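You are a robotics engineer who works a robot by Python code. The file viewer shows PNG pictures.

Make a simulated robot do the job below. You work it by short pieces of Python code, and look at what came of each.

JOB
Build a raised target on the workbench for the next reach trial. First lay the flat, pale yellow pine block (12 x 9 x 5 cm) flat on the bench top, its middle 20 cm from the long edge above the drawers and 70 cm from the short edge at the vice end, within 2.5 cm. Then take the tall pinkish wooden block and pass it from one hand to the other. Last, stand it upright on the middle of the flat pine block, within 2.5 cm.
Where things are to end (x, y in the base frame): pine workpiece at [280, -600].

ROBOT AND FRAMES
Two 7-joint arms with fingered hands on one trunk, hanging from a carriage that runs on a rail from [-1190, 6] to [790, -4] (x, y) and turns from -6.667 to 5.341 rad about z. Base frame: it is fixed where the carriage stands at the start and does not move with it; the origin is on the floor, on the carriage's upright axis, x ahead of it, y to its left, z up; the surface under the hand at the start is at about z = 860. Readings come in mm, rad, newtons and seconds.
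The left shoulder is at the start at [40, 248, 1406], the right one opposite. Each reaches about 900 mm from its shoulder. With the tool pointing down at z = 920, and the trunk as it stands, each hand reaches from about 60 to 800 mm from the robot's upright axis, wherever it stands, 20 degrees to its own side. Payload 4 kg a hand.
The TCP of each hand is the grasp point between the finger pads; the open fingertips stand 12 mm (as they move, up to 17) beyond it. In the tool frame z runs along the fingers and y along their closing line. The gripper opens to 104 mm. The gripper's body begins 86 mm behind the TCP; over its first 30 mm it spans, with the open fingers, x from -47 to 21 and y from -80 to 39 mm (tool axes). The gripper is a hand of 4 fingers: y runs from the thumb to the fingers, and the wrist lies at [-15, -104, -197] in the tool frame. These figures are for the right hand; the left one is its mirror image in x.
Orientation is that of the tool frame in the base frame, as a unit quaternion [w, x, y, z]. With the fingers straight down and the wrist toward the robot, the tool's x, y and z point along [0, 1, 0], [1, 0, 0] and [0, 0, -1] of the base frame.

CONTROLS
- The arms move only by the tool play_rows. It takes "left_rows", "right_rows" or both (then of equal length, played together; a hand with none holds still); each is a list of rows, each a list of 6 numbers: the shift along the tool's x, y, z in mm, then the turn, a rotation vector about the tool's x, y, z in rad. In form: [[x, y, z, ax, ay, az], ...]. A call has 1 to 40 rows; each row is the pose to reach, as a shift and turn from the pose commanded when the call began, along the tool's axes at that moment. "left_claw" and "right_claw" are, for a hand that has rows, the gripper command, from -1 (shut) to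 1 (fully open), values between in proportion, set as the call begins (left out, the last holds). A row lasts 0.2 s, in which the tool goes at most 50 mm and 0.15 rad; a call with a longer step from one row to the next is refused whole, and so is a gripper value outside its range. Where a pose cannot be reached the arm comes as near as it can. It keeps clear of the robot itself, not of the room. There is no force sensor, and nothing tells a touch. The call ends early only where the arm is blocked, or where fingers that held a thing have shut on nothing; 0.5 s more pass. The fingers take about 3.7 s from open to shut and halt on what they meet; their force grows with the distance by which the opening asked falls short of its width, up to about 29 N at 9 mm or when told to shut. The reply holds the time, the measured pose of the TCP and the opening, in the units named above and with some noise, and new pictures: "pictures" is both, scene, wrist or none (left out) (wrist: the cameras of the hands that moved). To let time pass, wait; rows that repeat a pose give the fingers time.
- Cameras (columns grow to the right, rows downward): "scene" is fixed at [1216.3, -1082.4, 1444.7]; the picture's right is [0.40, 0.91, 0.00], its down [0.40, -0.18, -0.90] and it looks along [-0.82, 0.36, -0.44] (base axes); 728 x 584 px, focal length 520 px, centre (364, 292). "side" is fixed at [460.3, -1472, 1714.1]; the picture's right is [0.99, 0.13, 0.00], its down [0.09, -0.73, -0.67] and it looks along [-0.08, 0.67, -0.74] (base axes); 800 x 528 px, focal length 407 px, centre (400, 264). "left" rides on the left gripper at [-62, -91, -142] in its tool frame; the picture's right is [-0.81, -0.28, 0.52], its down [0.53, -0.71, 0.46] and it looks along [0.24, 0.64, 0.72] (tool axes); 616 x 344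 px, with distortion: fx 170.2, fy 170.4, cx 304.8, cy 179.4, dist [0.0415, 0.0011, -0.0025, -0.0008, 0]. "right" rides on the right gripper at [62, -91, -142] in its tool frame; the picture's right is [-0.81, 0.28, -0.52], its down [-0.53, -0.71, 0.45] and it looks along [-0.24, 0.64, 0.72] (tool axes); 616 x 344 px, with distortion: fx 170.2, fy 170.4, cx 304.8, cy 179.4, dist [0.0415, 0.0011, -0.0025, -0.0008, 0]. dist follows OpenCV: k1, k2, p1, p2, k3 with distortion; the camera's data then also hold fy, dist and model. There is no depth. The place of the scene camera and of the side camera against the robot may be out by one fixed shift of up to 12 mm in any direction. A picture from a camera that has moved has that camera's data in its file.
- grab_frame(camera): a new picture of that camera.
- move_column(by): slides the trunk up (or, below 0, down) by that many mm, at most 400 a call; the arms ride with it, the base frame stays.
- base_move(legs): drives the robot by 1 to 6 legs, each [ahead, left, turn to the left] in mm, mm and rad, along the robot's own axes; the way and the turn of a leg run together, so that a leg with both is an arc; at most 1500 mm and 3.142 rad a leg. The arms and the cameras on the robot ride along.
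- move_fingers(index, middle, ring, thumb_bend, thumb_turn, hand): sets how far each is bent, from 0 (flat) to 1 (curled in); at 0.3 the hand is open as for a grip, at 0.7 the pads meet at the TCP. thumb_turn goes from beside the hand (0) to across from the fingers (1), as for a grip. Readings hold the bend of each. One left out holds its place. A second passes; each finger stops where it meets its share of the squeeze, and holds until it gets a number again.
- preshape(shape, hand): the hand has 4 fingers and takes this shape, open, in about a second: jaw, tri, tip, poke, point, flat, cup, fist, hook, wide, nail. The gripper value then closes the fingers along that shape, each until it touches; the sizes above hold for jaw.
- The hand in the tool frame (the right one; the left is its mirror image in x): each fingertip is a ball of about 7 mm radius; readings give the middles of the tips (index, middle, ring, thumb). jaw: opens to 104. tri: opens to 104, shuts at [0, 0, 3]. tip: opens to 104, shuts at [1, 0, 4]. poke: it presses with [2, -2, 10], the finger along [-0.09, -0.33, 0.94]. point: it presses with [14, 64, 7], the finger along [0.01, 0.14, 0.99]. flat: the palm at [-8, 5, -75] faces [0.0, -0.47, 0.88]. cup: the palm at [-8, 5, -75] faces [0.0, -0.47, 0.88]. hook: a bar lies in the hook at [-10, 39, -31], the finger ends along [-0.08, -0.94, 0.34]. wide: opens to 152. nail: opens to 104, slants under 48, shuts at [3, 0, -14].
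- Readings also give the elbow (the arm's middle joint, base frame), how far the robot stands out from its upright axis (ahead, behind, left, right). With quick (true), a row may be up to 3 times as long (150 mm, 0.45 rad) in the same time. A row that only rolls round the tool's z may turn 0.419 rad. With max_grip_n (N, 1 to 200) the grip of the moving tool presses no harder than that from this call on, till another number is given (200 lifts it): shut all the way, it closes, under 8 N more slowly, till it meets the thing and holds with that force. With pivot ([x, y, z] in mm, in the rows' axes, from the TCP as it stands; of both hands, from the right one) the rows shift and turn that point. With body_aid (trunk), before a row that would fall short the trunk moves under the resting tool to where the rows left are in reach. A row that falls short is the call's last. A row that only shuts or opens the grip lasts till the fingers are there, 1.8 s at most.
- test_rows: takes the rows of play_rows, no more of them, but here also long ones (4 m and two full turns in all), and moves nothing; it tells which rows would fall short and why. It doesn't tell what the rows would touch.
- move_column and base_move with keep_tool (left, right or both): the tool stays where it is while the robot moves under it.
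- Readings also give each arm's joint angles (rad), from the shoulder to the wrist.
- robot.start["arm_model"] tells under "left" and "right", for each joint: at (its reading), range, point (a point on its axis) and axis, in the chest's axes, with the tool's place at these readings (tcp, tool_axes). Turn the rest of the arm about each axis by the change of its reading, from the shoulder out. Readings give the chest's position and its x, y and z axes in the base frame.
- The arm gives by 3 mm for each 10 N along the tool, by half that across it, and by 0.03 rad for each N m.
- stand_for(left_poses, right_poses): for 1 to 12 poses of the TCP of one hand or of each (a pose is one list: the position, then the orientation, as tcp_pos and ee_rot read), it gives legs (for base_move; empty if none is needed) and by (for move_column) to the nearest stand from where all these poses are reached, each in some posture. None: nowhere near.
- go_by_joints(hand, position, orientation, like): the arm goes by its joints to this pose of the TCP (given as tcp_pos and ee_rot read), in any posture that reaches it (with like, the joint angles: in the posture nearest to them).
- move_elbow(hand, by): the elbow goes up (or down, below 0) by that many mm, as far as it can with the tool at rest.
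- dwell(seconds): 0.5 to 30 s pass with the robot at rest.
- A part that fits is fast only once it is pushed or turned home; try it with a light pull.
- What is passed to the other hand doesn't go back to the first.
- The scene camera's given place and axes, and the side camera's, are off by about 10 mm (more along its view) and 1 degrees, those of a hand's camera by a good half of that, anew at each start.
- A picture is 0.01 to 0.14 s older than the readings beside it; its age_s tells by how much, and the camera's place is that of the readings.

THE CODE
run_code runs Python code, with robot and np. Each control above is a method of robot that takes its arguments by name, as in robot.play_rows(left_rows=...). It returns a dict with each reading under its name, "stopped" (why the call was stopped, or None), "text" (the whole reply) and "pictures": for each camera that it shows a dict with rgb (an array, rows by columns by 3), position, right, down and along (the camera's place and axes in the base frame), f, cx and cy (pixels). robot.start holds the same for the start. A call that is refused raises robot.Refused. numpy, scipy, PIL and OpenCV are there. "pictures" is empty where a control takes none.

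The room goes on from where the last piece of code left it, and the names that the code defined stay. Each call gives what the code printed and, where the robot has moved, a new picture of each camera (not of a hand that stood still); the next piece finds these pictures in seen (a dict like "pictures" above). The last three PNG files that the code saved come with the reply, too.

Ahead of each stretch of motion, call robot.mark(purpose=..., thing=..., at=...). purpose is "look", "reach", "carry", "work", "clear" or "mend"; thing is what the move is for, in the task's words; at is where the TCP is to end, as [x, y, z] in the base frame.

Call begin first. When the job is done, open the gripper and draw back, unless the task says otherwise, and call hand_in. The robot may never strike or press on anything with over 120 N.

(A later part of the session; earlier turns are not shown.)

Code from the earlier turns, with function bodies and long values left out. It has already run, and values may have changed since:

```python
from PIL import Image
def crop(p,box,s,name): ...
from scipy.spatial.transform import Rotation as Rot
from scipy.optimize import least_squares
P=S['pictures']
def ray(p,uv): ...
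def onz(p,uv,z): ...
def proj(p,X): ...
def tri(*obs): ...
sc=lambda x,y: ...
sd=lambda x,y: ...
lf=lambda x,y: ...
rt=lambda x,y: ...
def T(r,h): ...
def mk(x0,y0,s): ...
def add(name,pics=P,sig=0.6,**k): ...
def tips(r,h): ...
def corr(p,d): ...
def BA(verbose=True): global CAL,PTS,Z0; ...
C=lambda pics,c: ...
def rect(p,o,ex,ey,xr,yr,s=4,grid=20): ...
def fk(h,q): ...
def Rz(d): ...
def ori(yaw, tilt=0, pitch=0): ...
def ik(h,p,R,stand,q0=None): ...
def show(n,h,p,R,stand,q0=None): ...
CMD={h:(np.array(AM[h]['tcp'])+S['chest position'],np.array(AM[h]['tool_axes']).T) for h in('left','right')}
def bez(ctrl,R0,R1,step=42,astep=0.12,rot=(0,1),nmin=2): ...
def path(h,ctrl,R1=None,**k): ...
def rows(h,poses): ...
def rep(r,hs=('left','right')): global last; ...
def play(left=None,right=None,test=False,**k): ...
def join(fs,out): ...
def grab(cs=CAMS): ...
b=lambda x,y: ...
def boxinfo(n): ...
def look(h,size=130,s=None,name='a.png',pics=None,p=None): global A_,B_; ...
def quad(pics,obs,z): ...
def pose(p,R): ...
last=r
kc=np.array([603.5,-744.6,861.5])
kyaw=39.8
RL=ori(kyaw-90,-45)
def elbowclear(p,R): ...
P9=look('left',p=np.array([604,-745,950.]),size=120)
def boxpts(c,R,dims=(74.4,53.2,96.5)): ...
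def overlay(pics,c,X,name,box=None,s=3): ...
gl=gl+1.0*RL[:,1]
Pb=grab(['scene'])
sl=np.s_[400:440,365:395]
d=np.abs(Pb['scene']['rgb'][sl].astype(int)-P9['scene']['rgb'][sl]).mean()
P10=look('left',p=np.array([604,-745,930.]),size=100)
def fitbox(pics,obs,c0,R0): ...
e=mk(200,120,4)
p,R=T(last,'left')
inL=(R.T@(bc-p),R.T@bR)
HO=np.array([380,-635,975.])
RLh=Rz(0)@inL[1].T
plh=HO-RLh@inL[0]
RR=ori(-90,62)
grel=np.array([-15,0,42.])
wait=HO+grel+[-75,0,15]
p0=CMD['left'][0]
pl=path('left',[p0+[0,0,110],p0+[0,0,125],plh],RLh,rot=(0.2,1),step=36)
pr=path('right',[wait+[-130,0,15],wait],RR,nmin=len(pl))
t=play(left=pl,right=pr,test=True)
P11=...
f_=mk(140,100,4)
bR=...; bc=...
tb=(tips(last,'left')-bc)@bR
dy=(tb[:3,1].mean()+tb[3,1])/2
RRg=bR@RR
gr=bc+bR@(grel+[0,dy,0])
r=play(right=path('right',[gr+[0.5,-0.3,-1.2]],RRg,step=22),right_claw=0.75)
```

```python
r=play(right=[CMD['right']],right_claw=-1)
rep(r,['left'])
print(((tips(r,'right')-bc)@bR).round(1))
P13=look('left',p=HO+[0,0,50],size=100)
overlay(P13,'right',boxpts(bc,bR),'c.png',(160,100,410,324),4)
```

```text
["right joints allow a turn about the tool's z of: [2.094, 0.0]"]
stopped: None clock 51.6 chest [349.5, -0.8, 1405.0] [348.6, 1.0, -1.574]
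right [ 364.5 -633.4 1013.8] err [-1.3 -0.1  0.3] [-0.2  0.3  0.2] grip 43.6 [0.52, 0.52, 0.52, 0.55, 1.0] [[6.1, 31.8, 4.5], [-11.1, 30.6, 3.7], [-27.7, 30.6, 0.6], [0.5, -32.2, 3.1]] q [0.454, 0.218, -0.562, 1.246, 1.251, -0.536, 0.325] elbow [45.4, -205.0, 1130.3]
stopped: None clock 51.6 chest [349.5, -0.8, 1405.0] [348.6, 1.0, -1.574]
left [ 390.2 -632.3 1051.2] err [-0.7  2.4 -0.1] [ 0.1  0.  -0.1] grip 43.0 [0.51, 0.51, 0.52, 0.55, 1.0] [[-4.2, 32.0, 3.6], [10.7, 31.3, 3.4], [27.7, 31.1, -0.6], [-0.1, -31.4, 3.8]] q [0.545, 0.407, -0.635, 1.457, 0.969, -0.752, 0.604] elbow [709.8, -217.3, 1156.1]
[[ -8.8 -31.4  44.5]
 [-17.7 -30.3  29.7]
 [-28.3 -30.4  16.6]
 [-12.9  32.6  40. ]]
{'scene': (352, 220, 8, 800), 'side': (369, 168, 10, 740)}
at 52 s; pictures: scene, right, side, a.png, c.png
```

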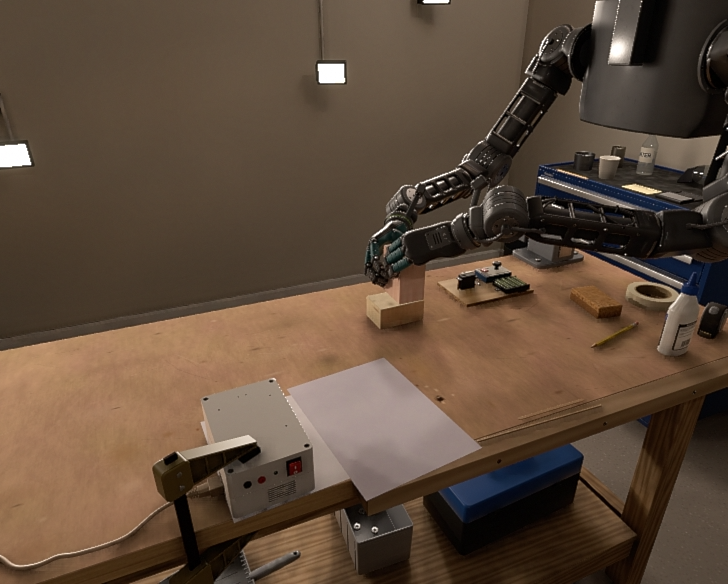

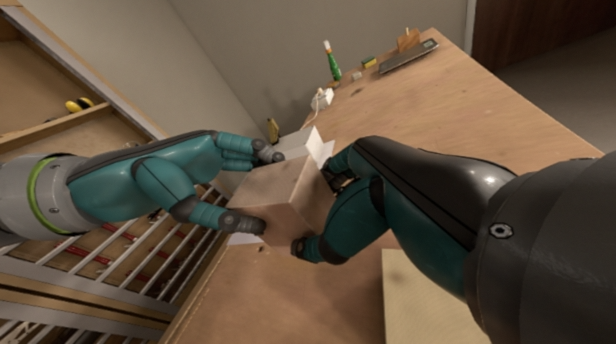

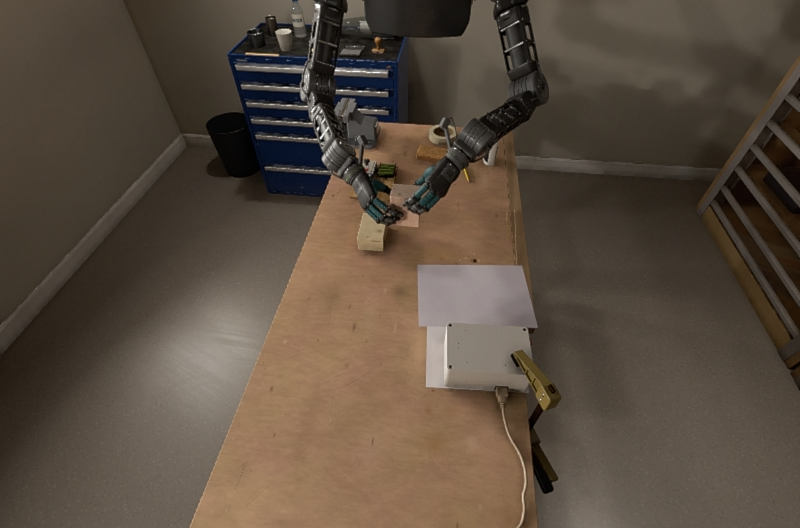

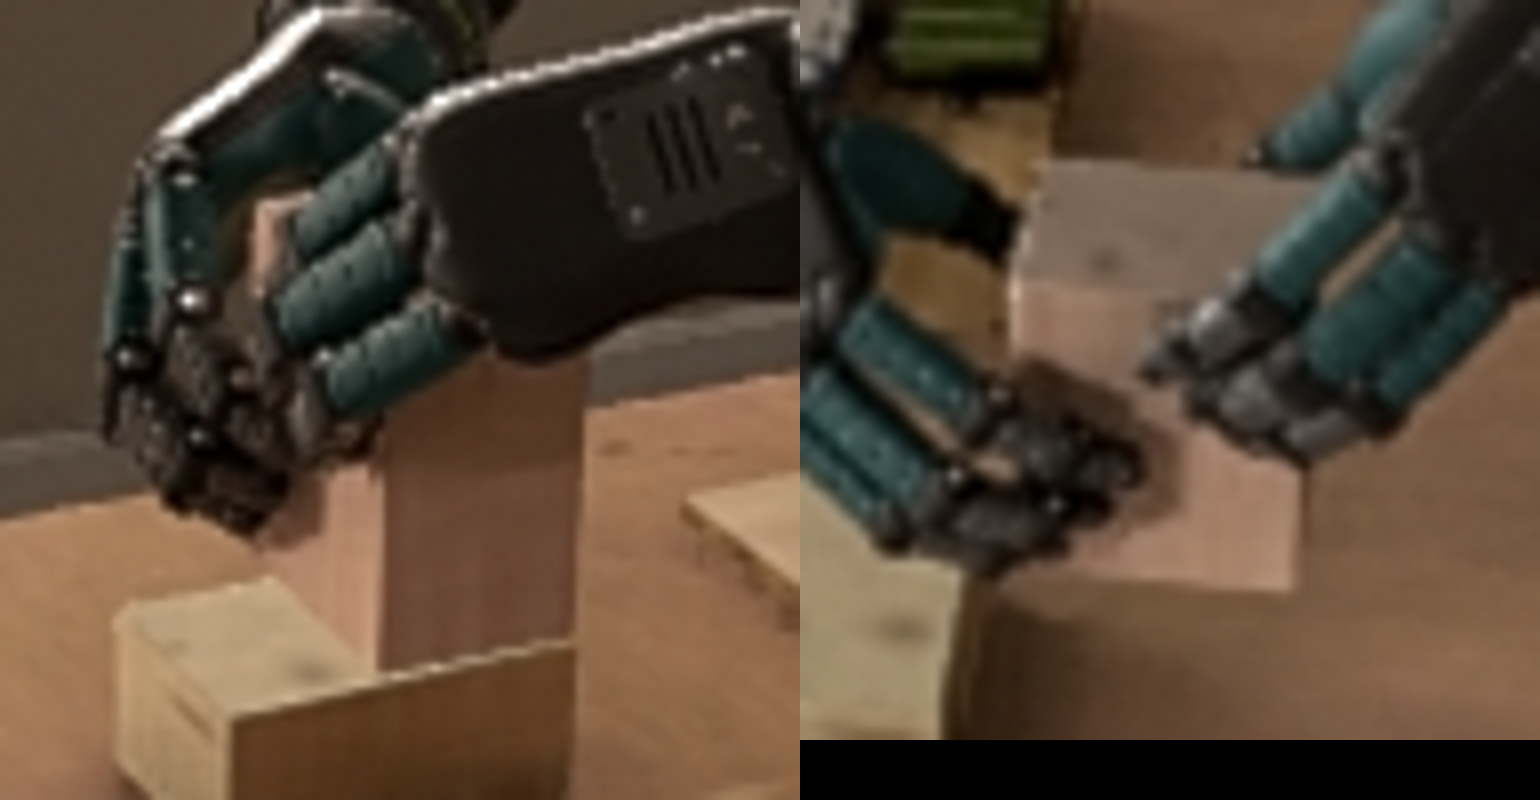

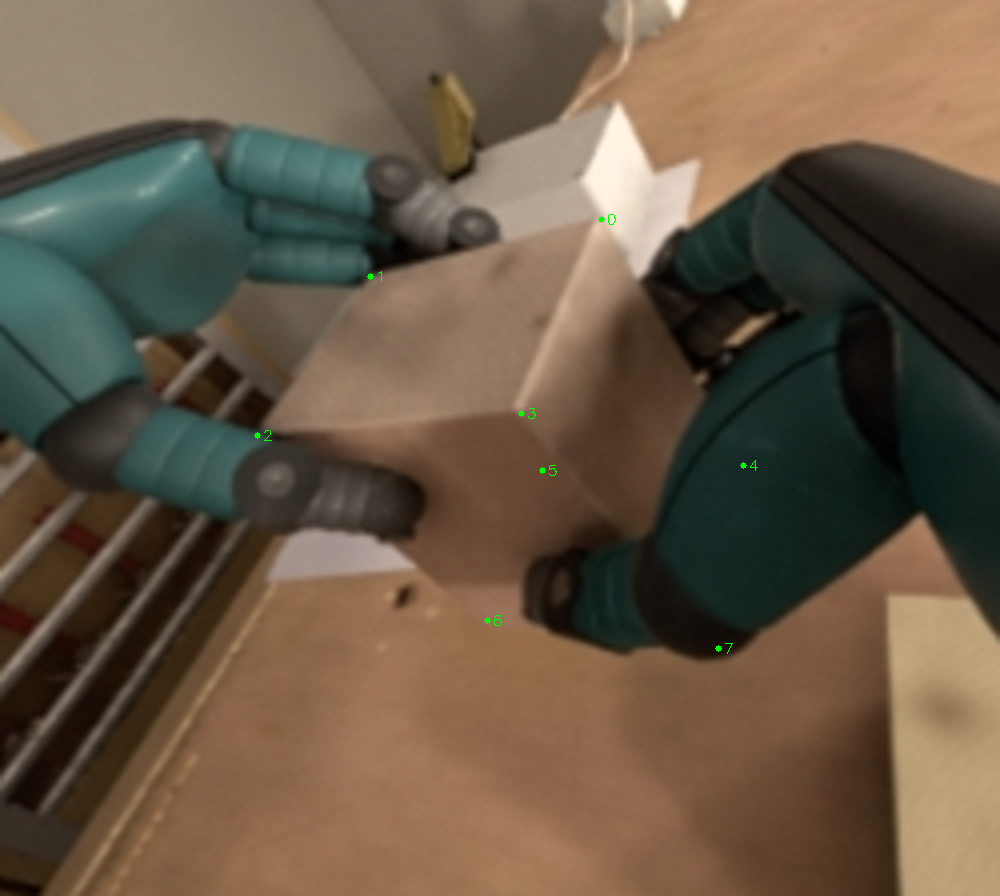

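```python
back=np.array([530,-650,1150.]); print(elbowclear(back,CMD['left'][1]))
robot.mark(purpose='clear',thing='tall pinkish wooden block',at=back.tolist())
r=play(left=[CMD['left']],left_claw=1)
if r['left_grip_width']>75 and 38<r['right_grip_width']<50:
    p0=CMD['left'][0]
    r=play(left=path('left',[p0+[70,0,65],back]))
rep(r,['right'])
P14=look('left',p=HO+[-20,0,30],size=120)
overlay(P14,'right',boxpts(bc,bR),'c.png',(160,100,410,324),4)
overlay(P14,'left',boxpts(bc,bR),'b.png',(280,170,460,344),5)
```

```text
(535, 134)
["left joints allow a turn about the tool's z of: [1.396, -2.269]"]
stopped: None clock 53.4 chest [349.5, -0.8, 1405.0] [348.6, 1.0, -1.574]
left [ 390.2 -632.6 1051.3] err [-0.7  2.1  0. ] [-0.1 -0.1 -0. ] grip 94.8 [0.31, 0.3, 0.3, 0.35, 0.97] [[-6.7, 57.7, 3.4], [12.1, 59.5, 3.8], [26.6, 60.5, 0.4], [-0.1, -59.5, 0.0]] q [0.543, 0.407, -0.635, 1.459, 0.965, -0.749, 0.606] elbow [709.8, -217.3, 1156.1]
["left joints allow a turn about the tool's z of: [1.571, -2.443]"]
stopped: None clock 55.3 chest [349.5, -0.7, 1405.0] [348.5, 1.0, -1.574]
left [ 528.6 -648.9 1151.5] err [-1.4  1.1  1.5] [-0.1  0.1 -0. ] grip 94.8 [0.31, 0.3, 0.3, 0.35, 0.97] [[-5.8, 59.7, 1.7], [12.1, 59.5, 3.8], [26.6, 60.5, 0.4], [-0.1, -59.5, 0.0]] q [0.609, 0.646, -0.452, 1.529, 1.276, -0.956, 0.466] elbow [779.8, -217.5, 1202.7]
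stopped: None clock 55.3 chest [349.5, -0.7, 1405.0] [348.5, 1.0, -1.574]
right [ 364.4 -633.  1013.8] err [-1.4  0.3  0.3] [0.1 0.4 0.2] grip 42.0 [0.52, 0.52, 0.52, 0.55, 1.0] [[6.1, 31.8, 4.5], [-11.1, 30.6, 3.7], [-27.7, 30.6, 0.6], [0.5, -32.2, 3.1]] q [0.452, 0.22, -0.564, 1.25, 1.243, -0.538, 0.335] elbow [48.2, -203.9, 1127.0]
{'scene': (338, 217, 6, 708), 'side': (354, 166, 9, 792)}
at 56 s; pictures: scene, left, side, a.png, c.png, b.png
```

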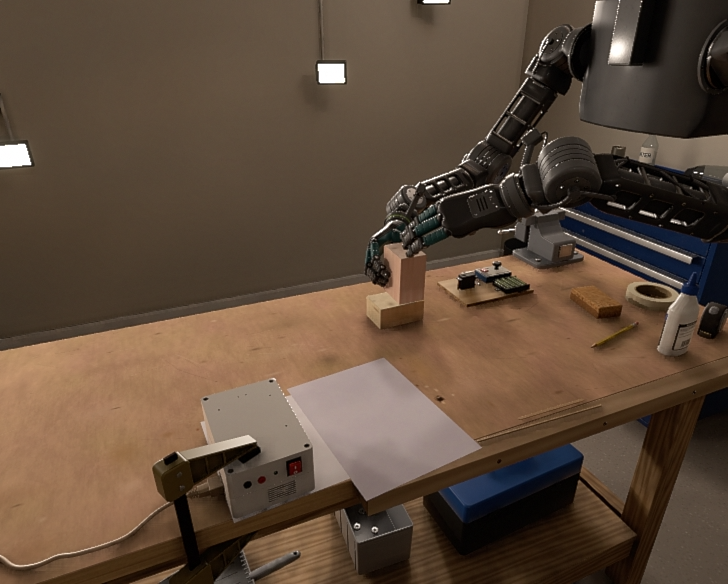

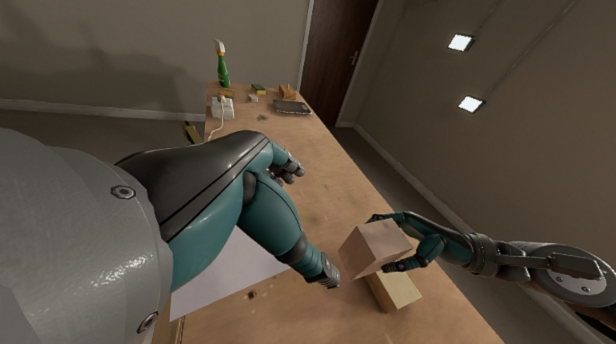

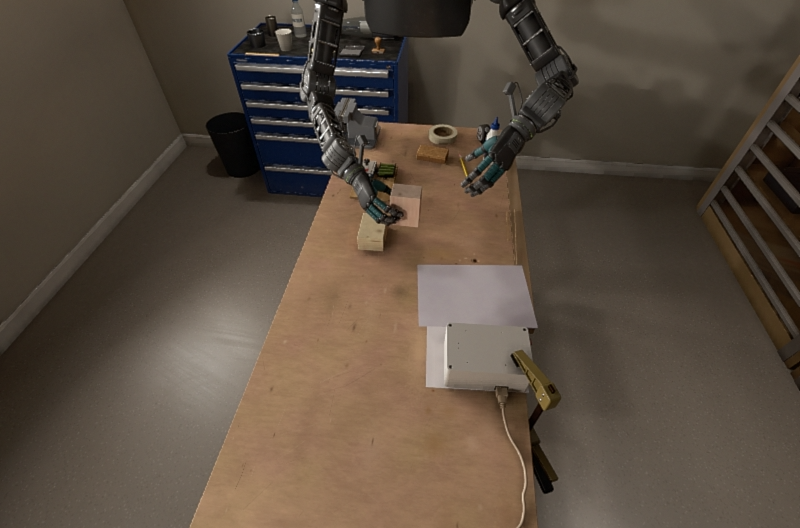

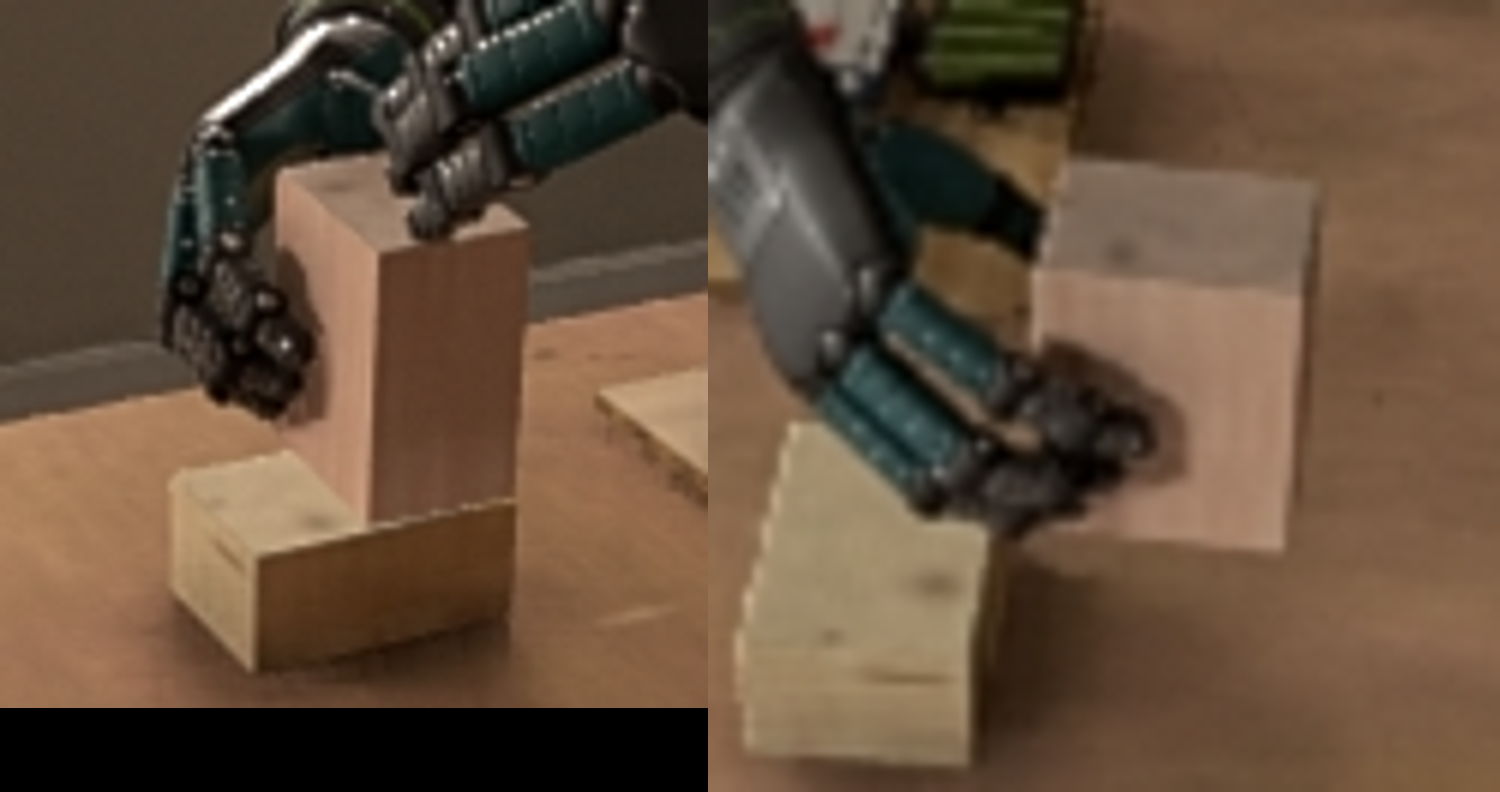

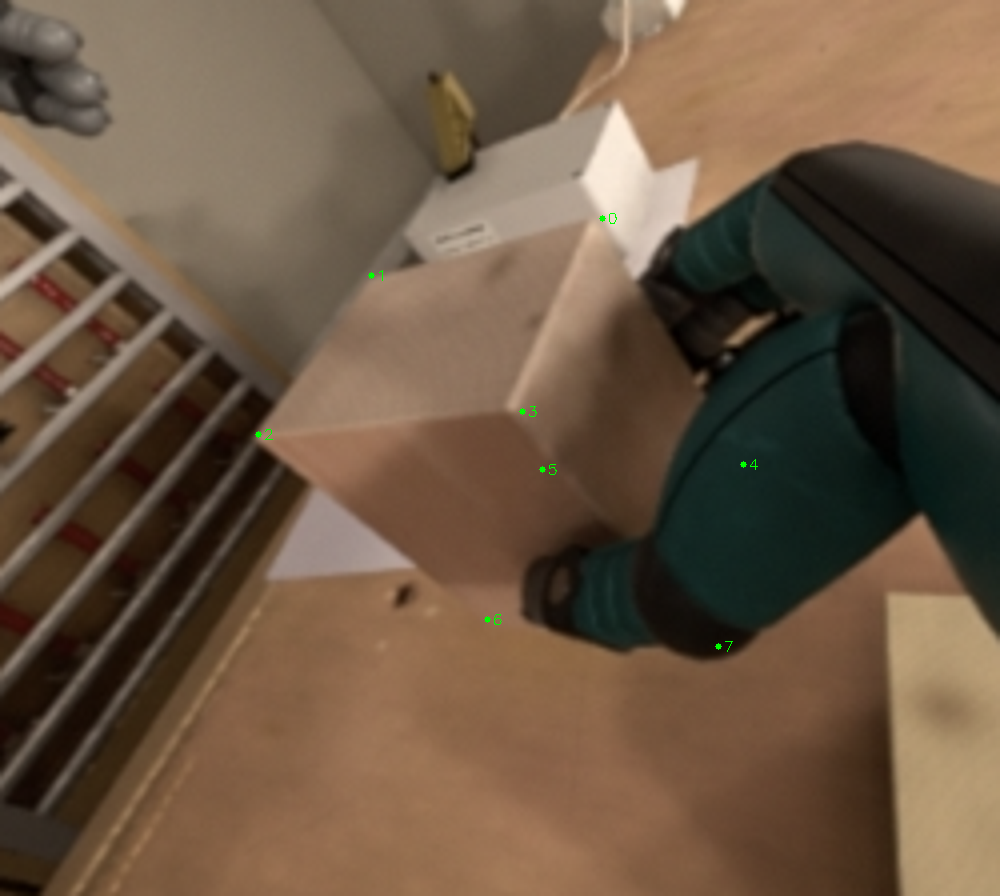

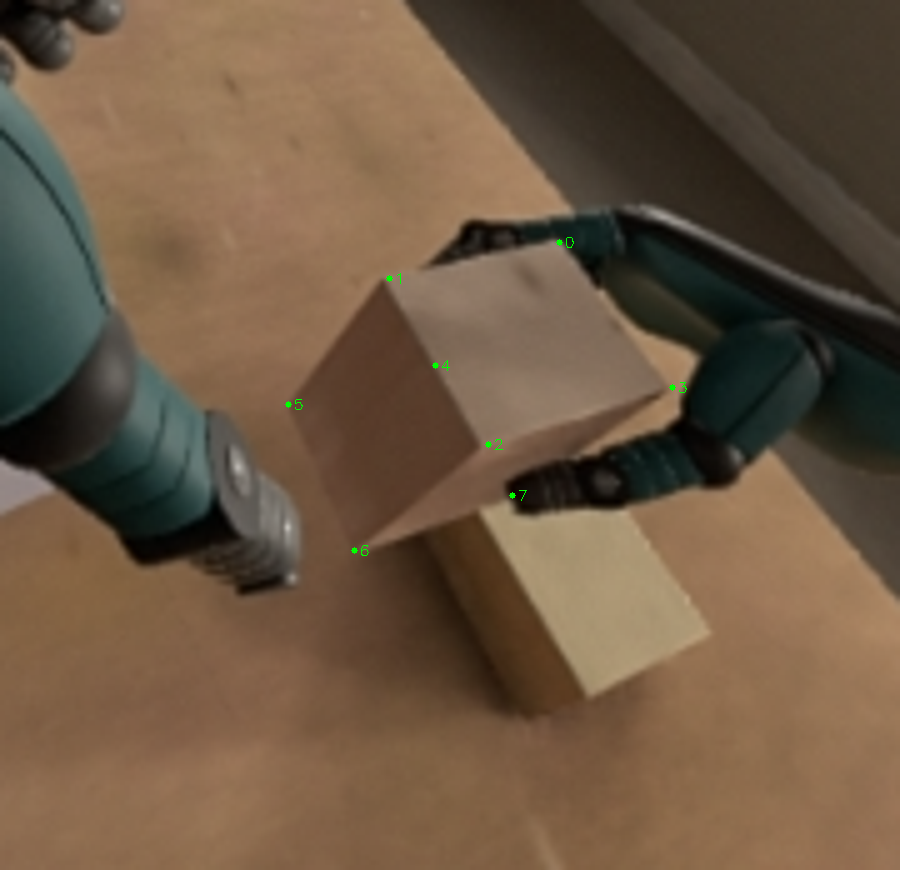

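```python
f_=mk(160,100,4); e=mk(280,170,5)
bc,bR=fitbox(P14,dict(scene={0:A_(277,172),1:A_(379,255),2:A_(529,226),5:A_(370,526),6:A_(515,499)},side={0:B_(1038,266),1:B_(1303,292),2:B_(1316,182),3:B_(1066,158),5:B_(1283,551)},left={0:e(558,241),1:e(386,280),2:e(483,446),3:e(667,391),5:e(290,406),6:e(356,553)},right={0:f_(596,217),3:f_(512,409),2:f_(256,437)}),bc,bR)
p,R=T(last,'right'); inR=(R.T@(bc-p),R.T@bR)
top=np.array([279.3,-598.3,910.]); Rf=Rz(1.0)@inR[1].T; pf=top-Rf@inR[0]; print(pf)
pr=path('right',[pf+[0,0,70],pf+[0,0,13]],Rf,step=28)
t=play(right=pr+[(pf,Rf)],test=True)
if 'every row' in t['text']:
    robot.mark(purpose='carry',thing='tall pinkish wooden block',at=pf.round().tolist())
    r=play(right=pr)
    P15=look('right',p=top+[0,0,25],size=110)
    overlay(P15,'left',boxpts(top+[0,0,13],Rz(1)),'b.png',(330,210,480,344),6)
```

```text
bottom centre [ 380.1 -633.4  972.8] ypr [-0.5  0.7 -0.3] res [0.5 0.7 0.4 0.6 0.9 0.9 0.4 0.6 0.3 0.7 0.3 0.3 0.2 1.1 0.4 0.2 0.4 0.3
 0.1]
[ 263.05068471 -598.5154058   950.7838666 ]
8 rows: every row is in reach
right fingertips at the last pose, as now bent (base frame): [[269.0, -629.0, 955.0], [262.0, -629.0, 940.0], [252.0, -630.0, 927.0], [264.0, -565.0, 950.0]]
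["right joints allow a turn about the tool's z of: [2.269, -0.873]"]
stopped: None clock 60.6 chest [349.6, -0.8, 1405.0] [348.6, 1.0, -1.574]
right [ 264.1 -599.5  963.7] err [ 1.  -1.  -0.1] [-0.2  0.3 -0.1] grip 42.1 [0.52, 0.52, 0.52, 0.55, 1.0] [[6.1, 31.8, 4.5], [-11.1, 30.6, 3.7], [-27.8, 30.5, 0.7], [0.1, -32.9, 2.8]] q [0.305, 0.342, -0.414, 1.251, 1.569, -0.644, -0.044] elbow [-1.2, -160.0, 1114.9]
{'scene': (346, 239, 8, 784), 'side': (334, 181, 10, 760)}
at 61 s; pictures: scene, right, side, a.png, b.png
```

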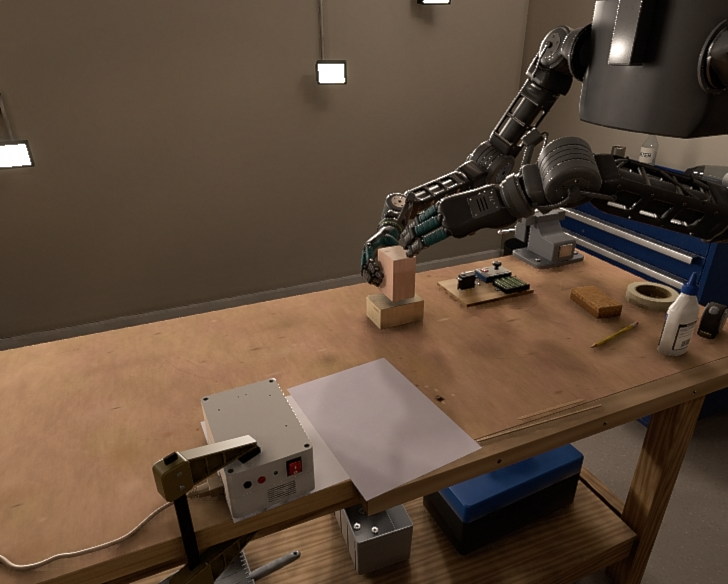

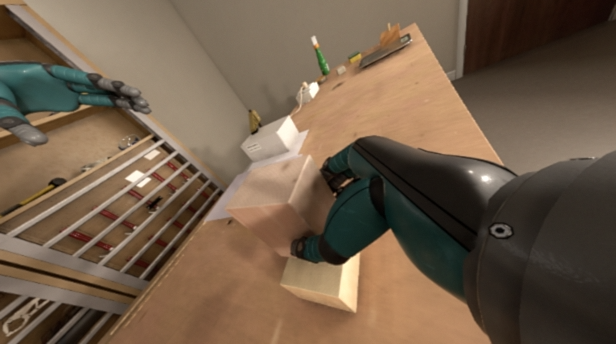

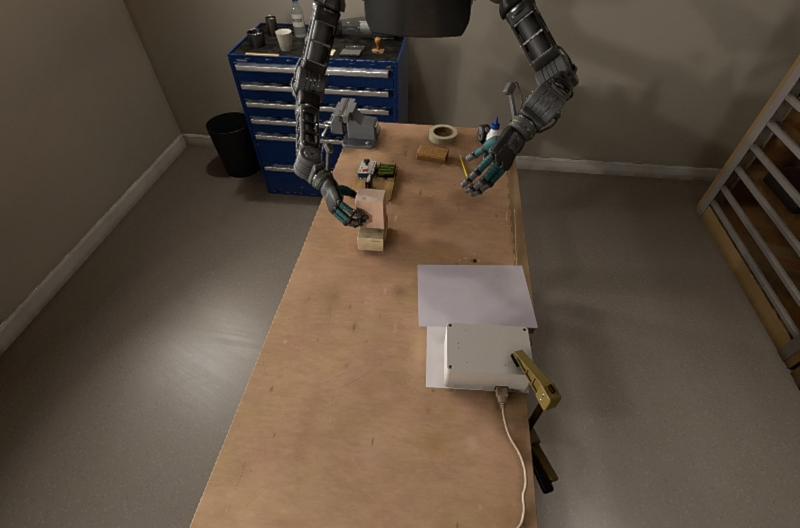

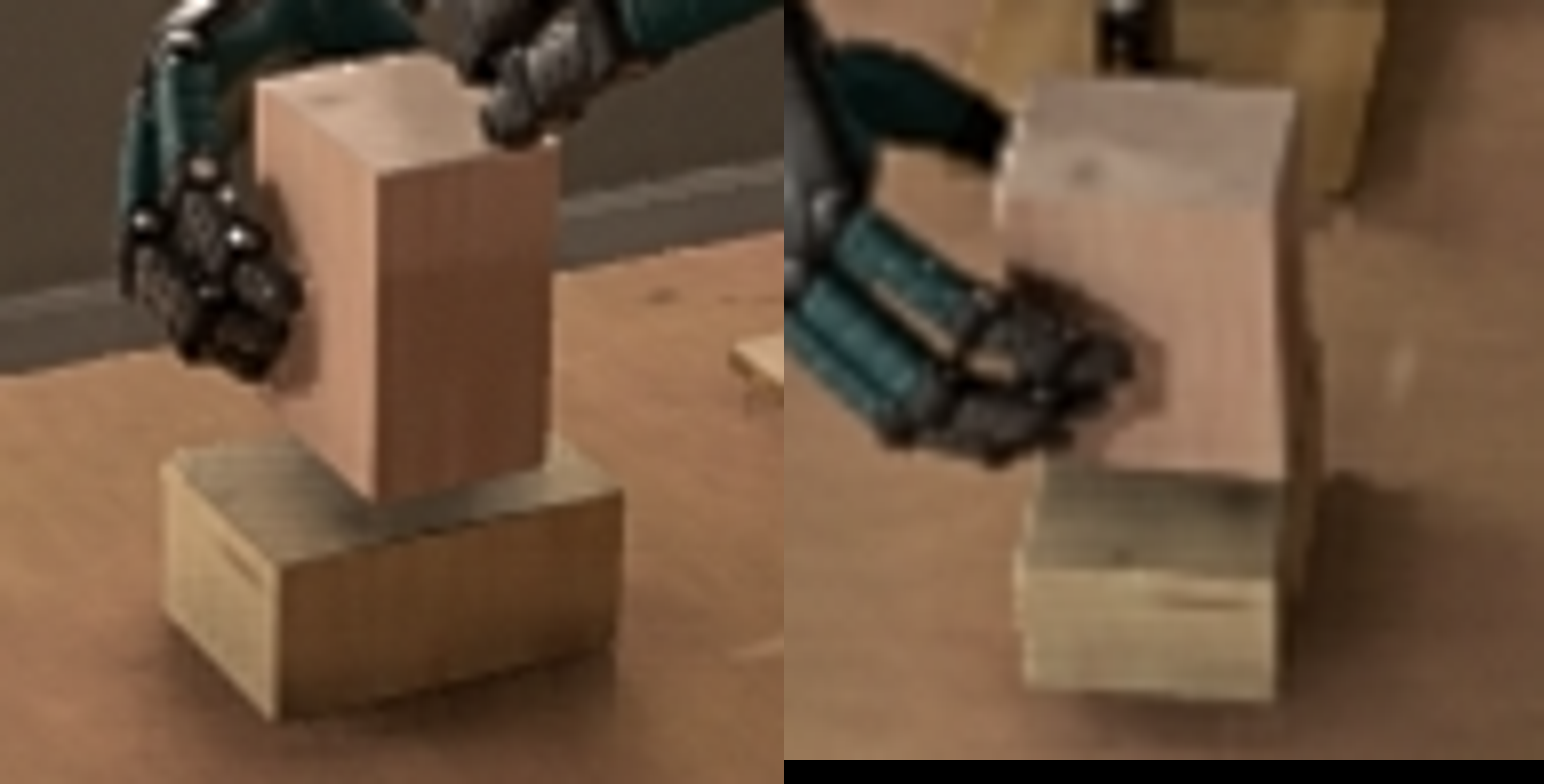

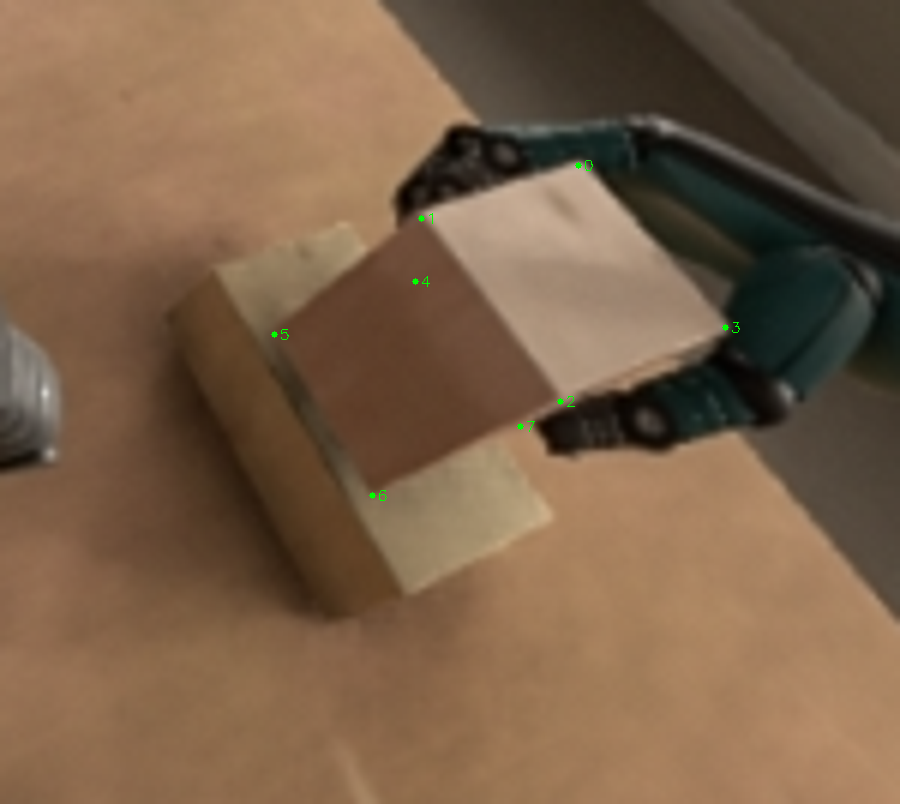

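```python
r=play(right=path('right',[pf+[-1,1,-1.5]],step=6))
P16=look('right',p=top+[0,0,25],size=110)
overlay(P16,'left',boxpts(top,Rz(1)),'b.png',(330,210,480,344),6)
```

```text
["right joints allow a turn about the tool's z of: [2.269, -0.873]"]
stopped: None clock 64.3 chest [349.6, -0.9, 1405.1] [348.6, 1.0, -1.574]
right [ 261.1 -598.4  951. ] err [-1.  -0.9  1.7] [-0.2  0.3 -0.1] grip 41.7 [0.52, 0.52, 0.52, 0.55, 1.0] [[5.5, 30.3, 3.7], [-11.1, 30.6, 3.7], [-27.0, 31.0, 0.0], [0.1, -32.9, 2.8]] q [0.305, 0.321, -0.4, 1.206, 1.597, -0.651, -0.108] elbow [10.2, -163.3, 1112.6]
{'scene': (346, 239, 8, 784), 'side': (334, 181, 10, 760)}
at 65 s; pictures: scene, right, side, a.png, b.png
```

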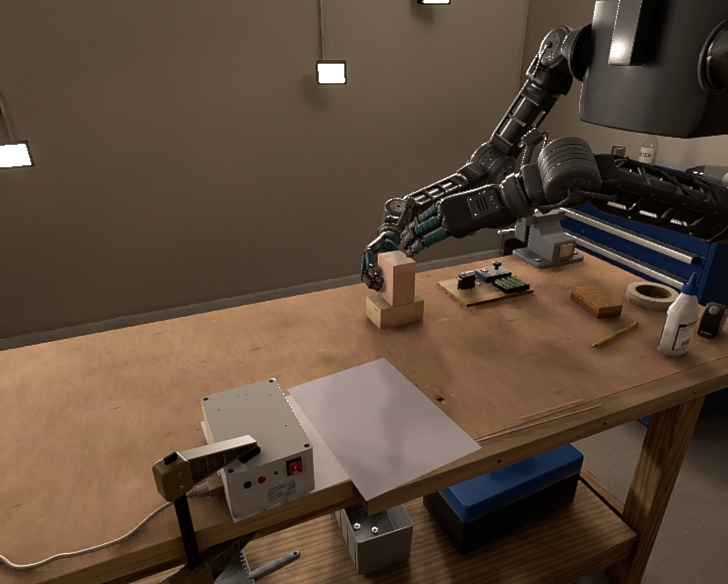

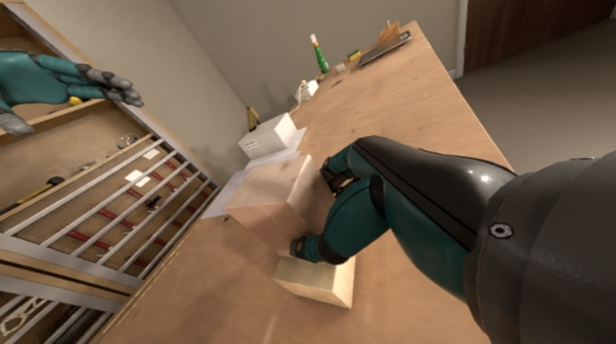

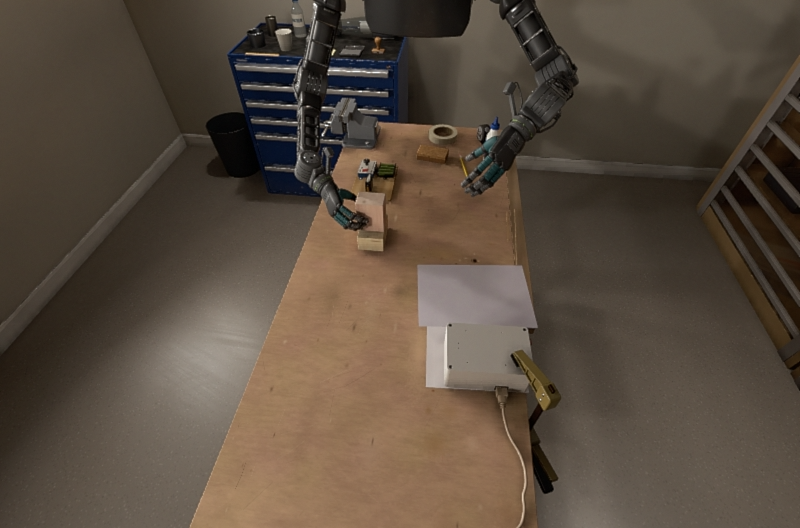

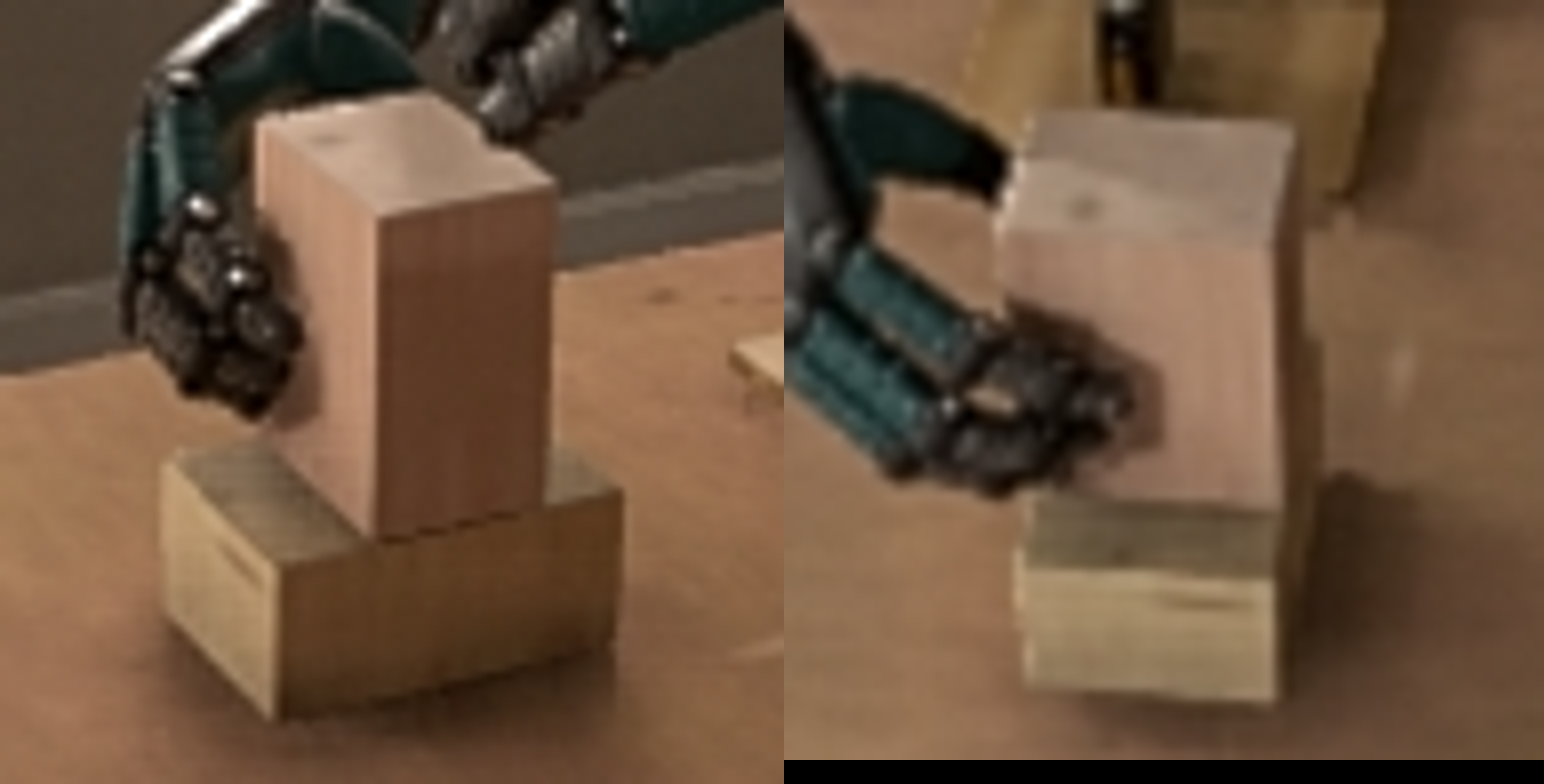

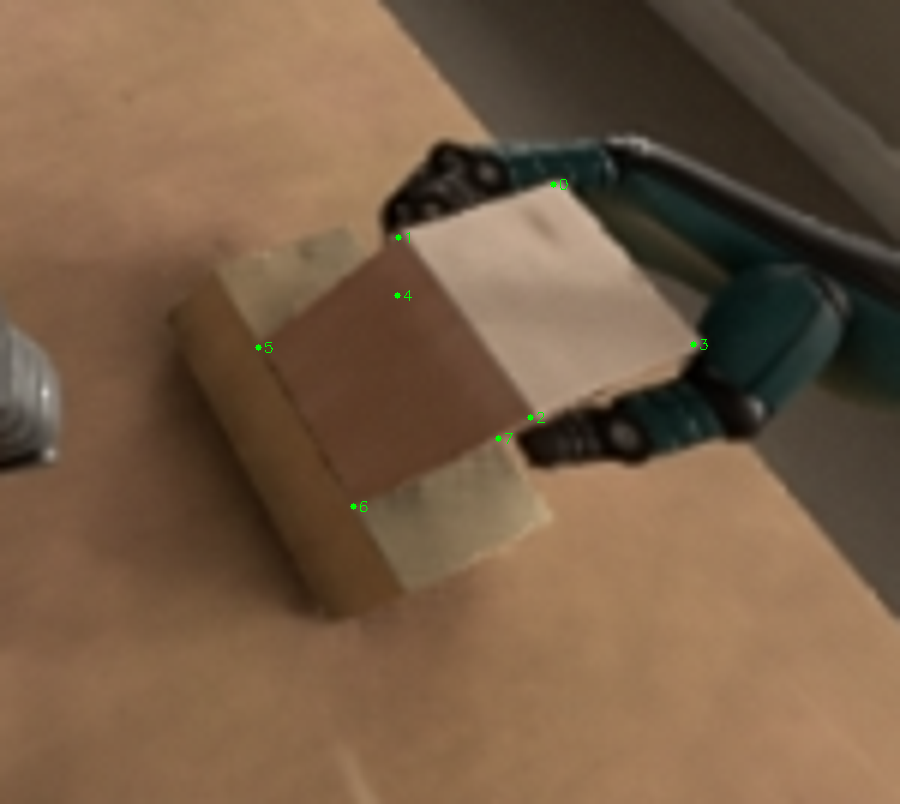

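```python
p0=CMD['right'][0]; back=p0+[-160,0,130]
robot.mark(purpose='clear',thing='tall pinkish wooden block',at=back.round().tolist())
r=play(right=[CMD['right']],right_claw=1)
if r['right_grip_width']>80:
    r=play(right=path('right',[p0+[-95,0,45],back]))
P17=look('right',p=top+[0,0,25],size=110)
Image.fromarray(np.hstack([P['side']['rgb'][90:420,280:600],P17['side']['rgb'][90:420,280:600]])).resize((1600,825),Image.BICUBIC).save('b.png')
```

```text
["right joints allow a turn about the tool's z of: [2.269, -0.873]"]
stopped: None clock 66.5 chest [349.6, -0.9, 1405.0] [348.6, 1.0, -1.574]
right [ 262.1 -597.8  949.9] err [ 0.  -0.3  0.6] [-0.1  0.3 -0.2] grip 103.9 [0.3, 0.3, 0.3, 0.3, 0.97] [[6.0, 58.5, 3.3], [-11.1, 58.6, 4.1], [-26.8, 59.6, 0.2], [0.0, -59.7, 2.5]] q [0.304, 0.321, -0.398, 1.204, 1.599, -0.651, -0.108] elbow [10.2, -163.3, 1112.6]
["right joints allow a turn about the tool's z of: [2.443, -1.222]"]
stopped: None clock 69.2 chest [349.0, -2.3, 1406.3] [348.5, 1.0, -1.574]
right [ 103.4 -596.7 1080. ] err [1.3 0.8 0.7] [-0.1  0.3 -0.2] grip 103.9 [0.3, 0.3, 0.3, 0.3, 0.97] [[6.0, 58.5, 3.3], [-11.1, 58.6, 4.1], [-26.8, 59.6, 0.2], [0.0, -59.7, 2.5]] q [0.284, 0.663, -0.222, 1.44, 1.731, -0.88, 0.084] elbow [-94.9, -143.0, 1163.6]
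{'scene': (346, 239, 8, 784), 'side': (334, 181, 10, 760)}
at 70 s; pictures: scene, right, side, a.png, b.png
```

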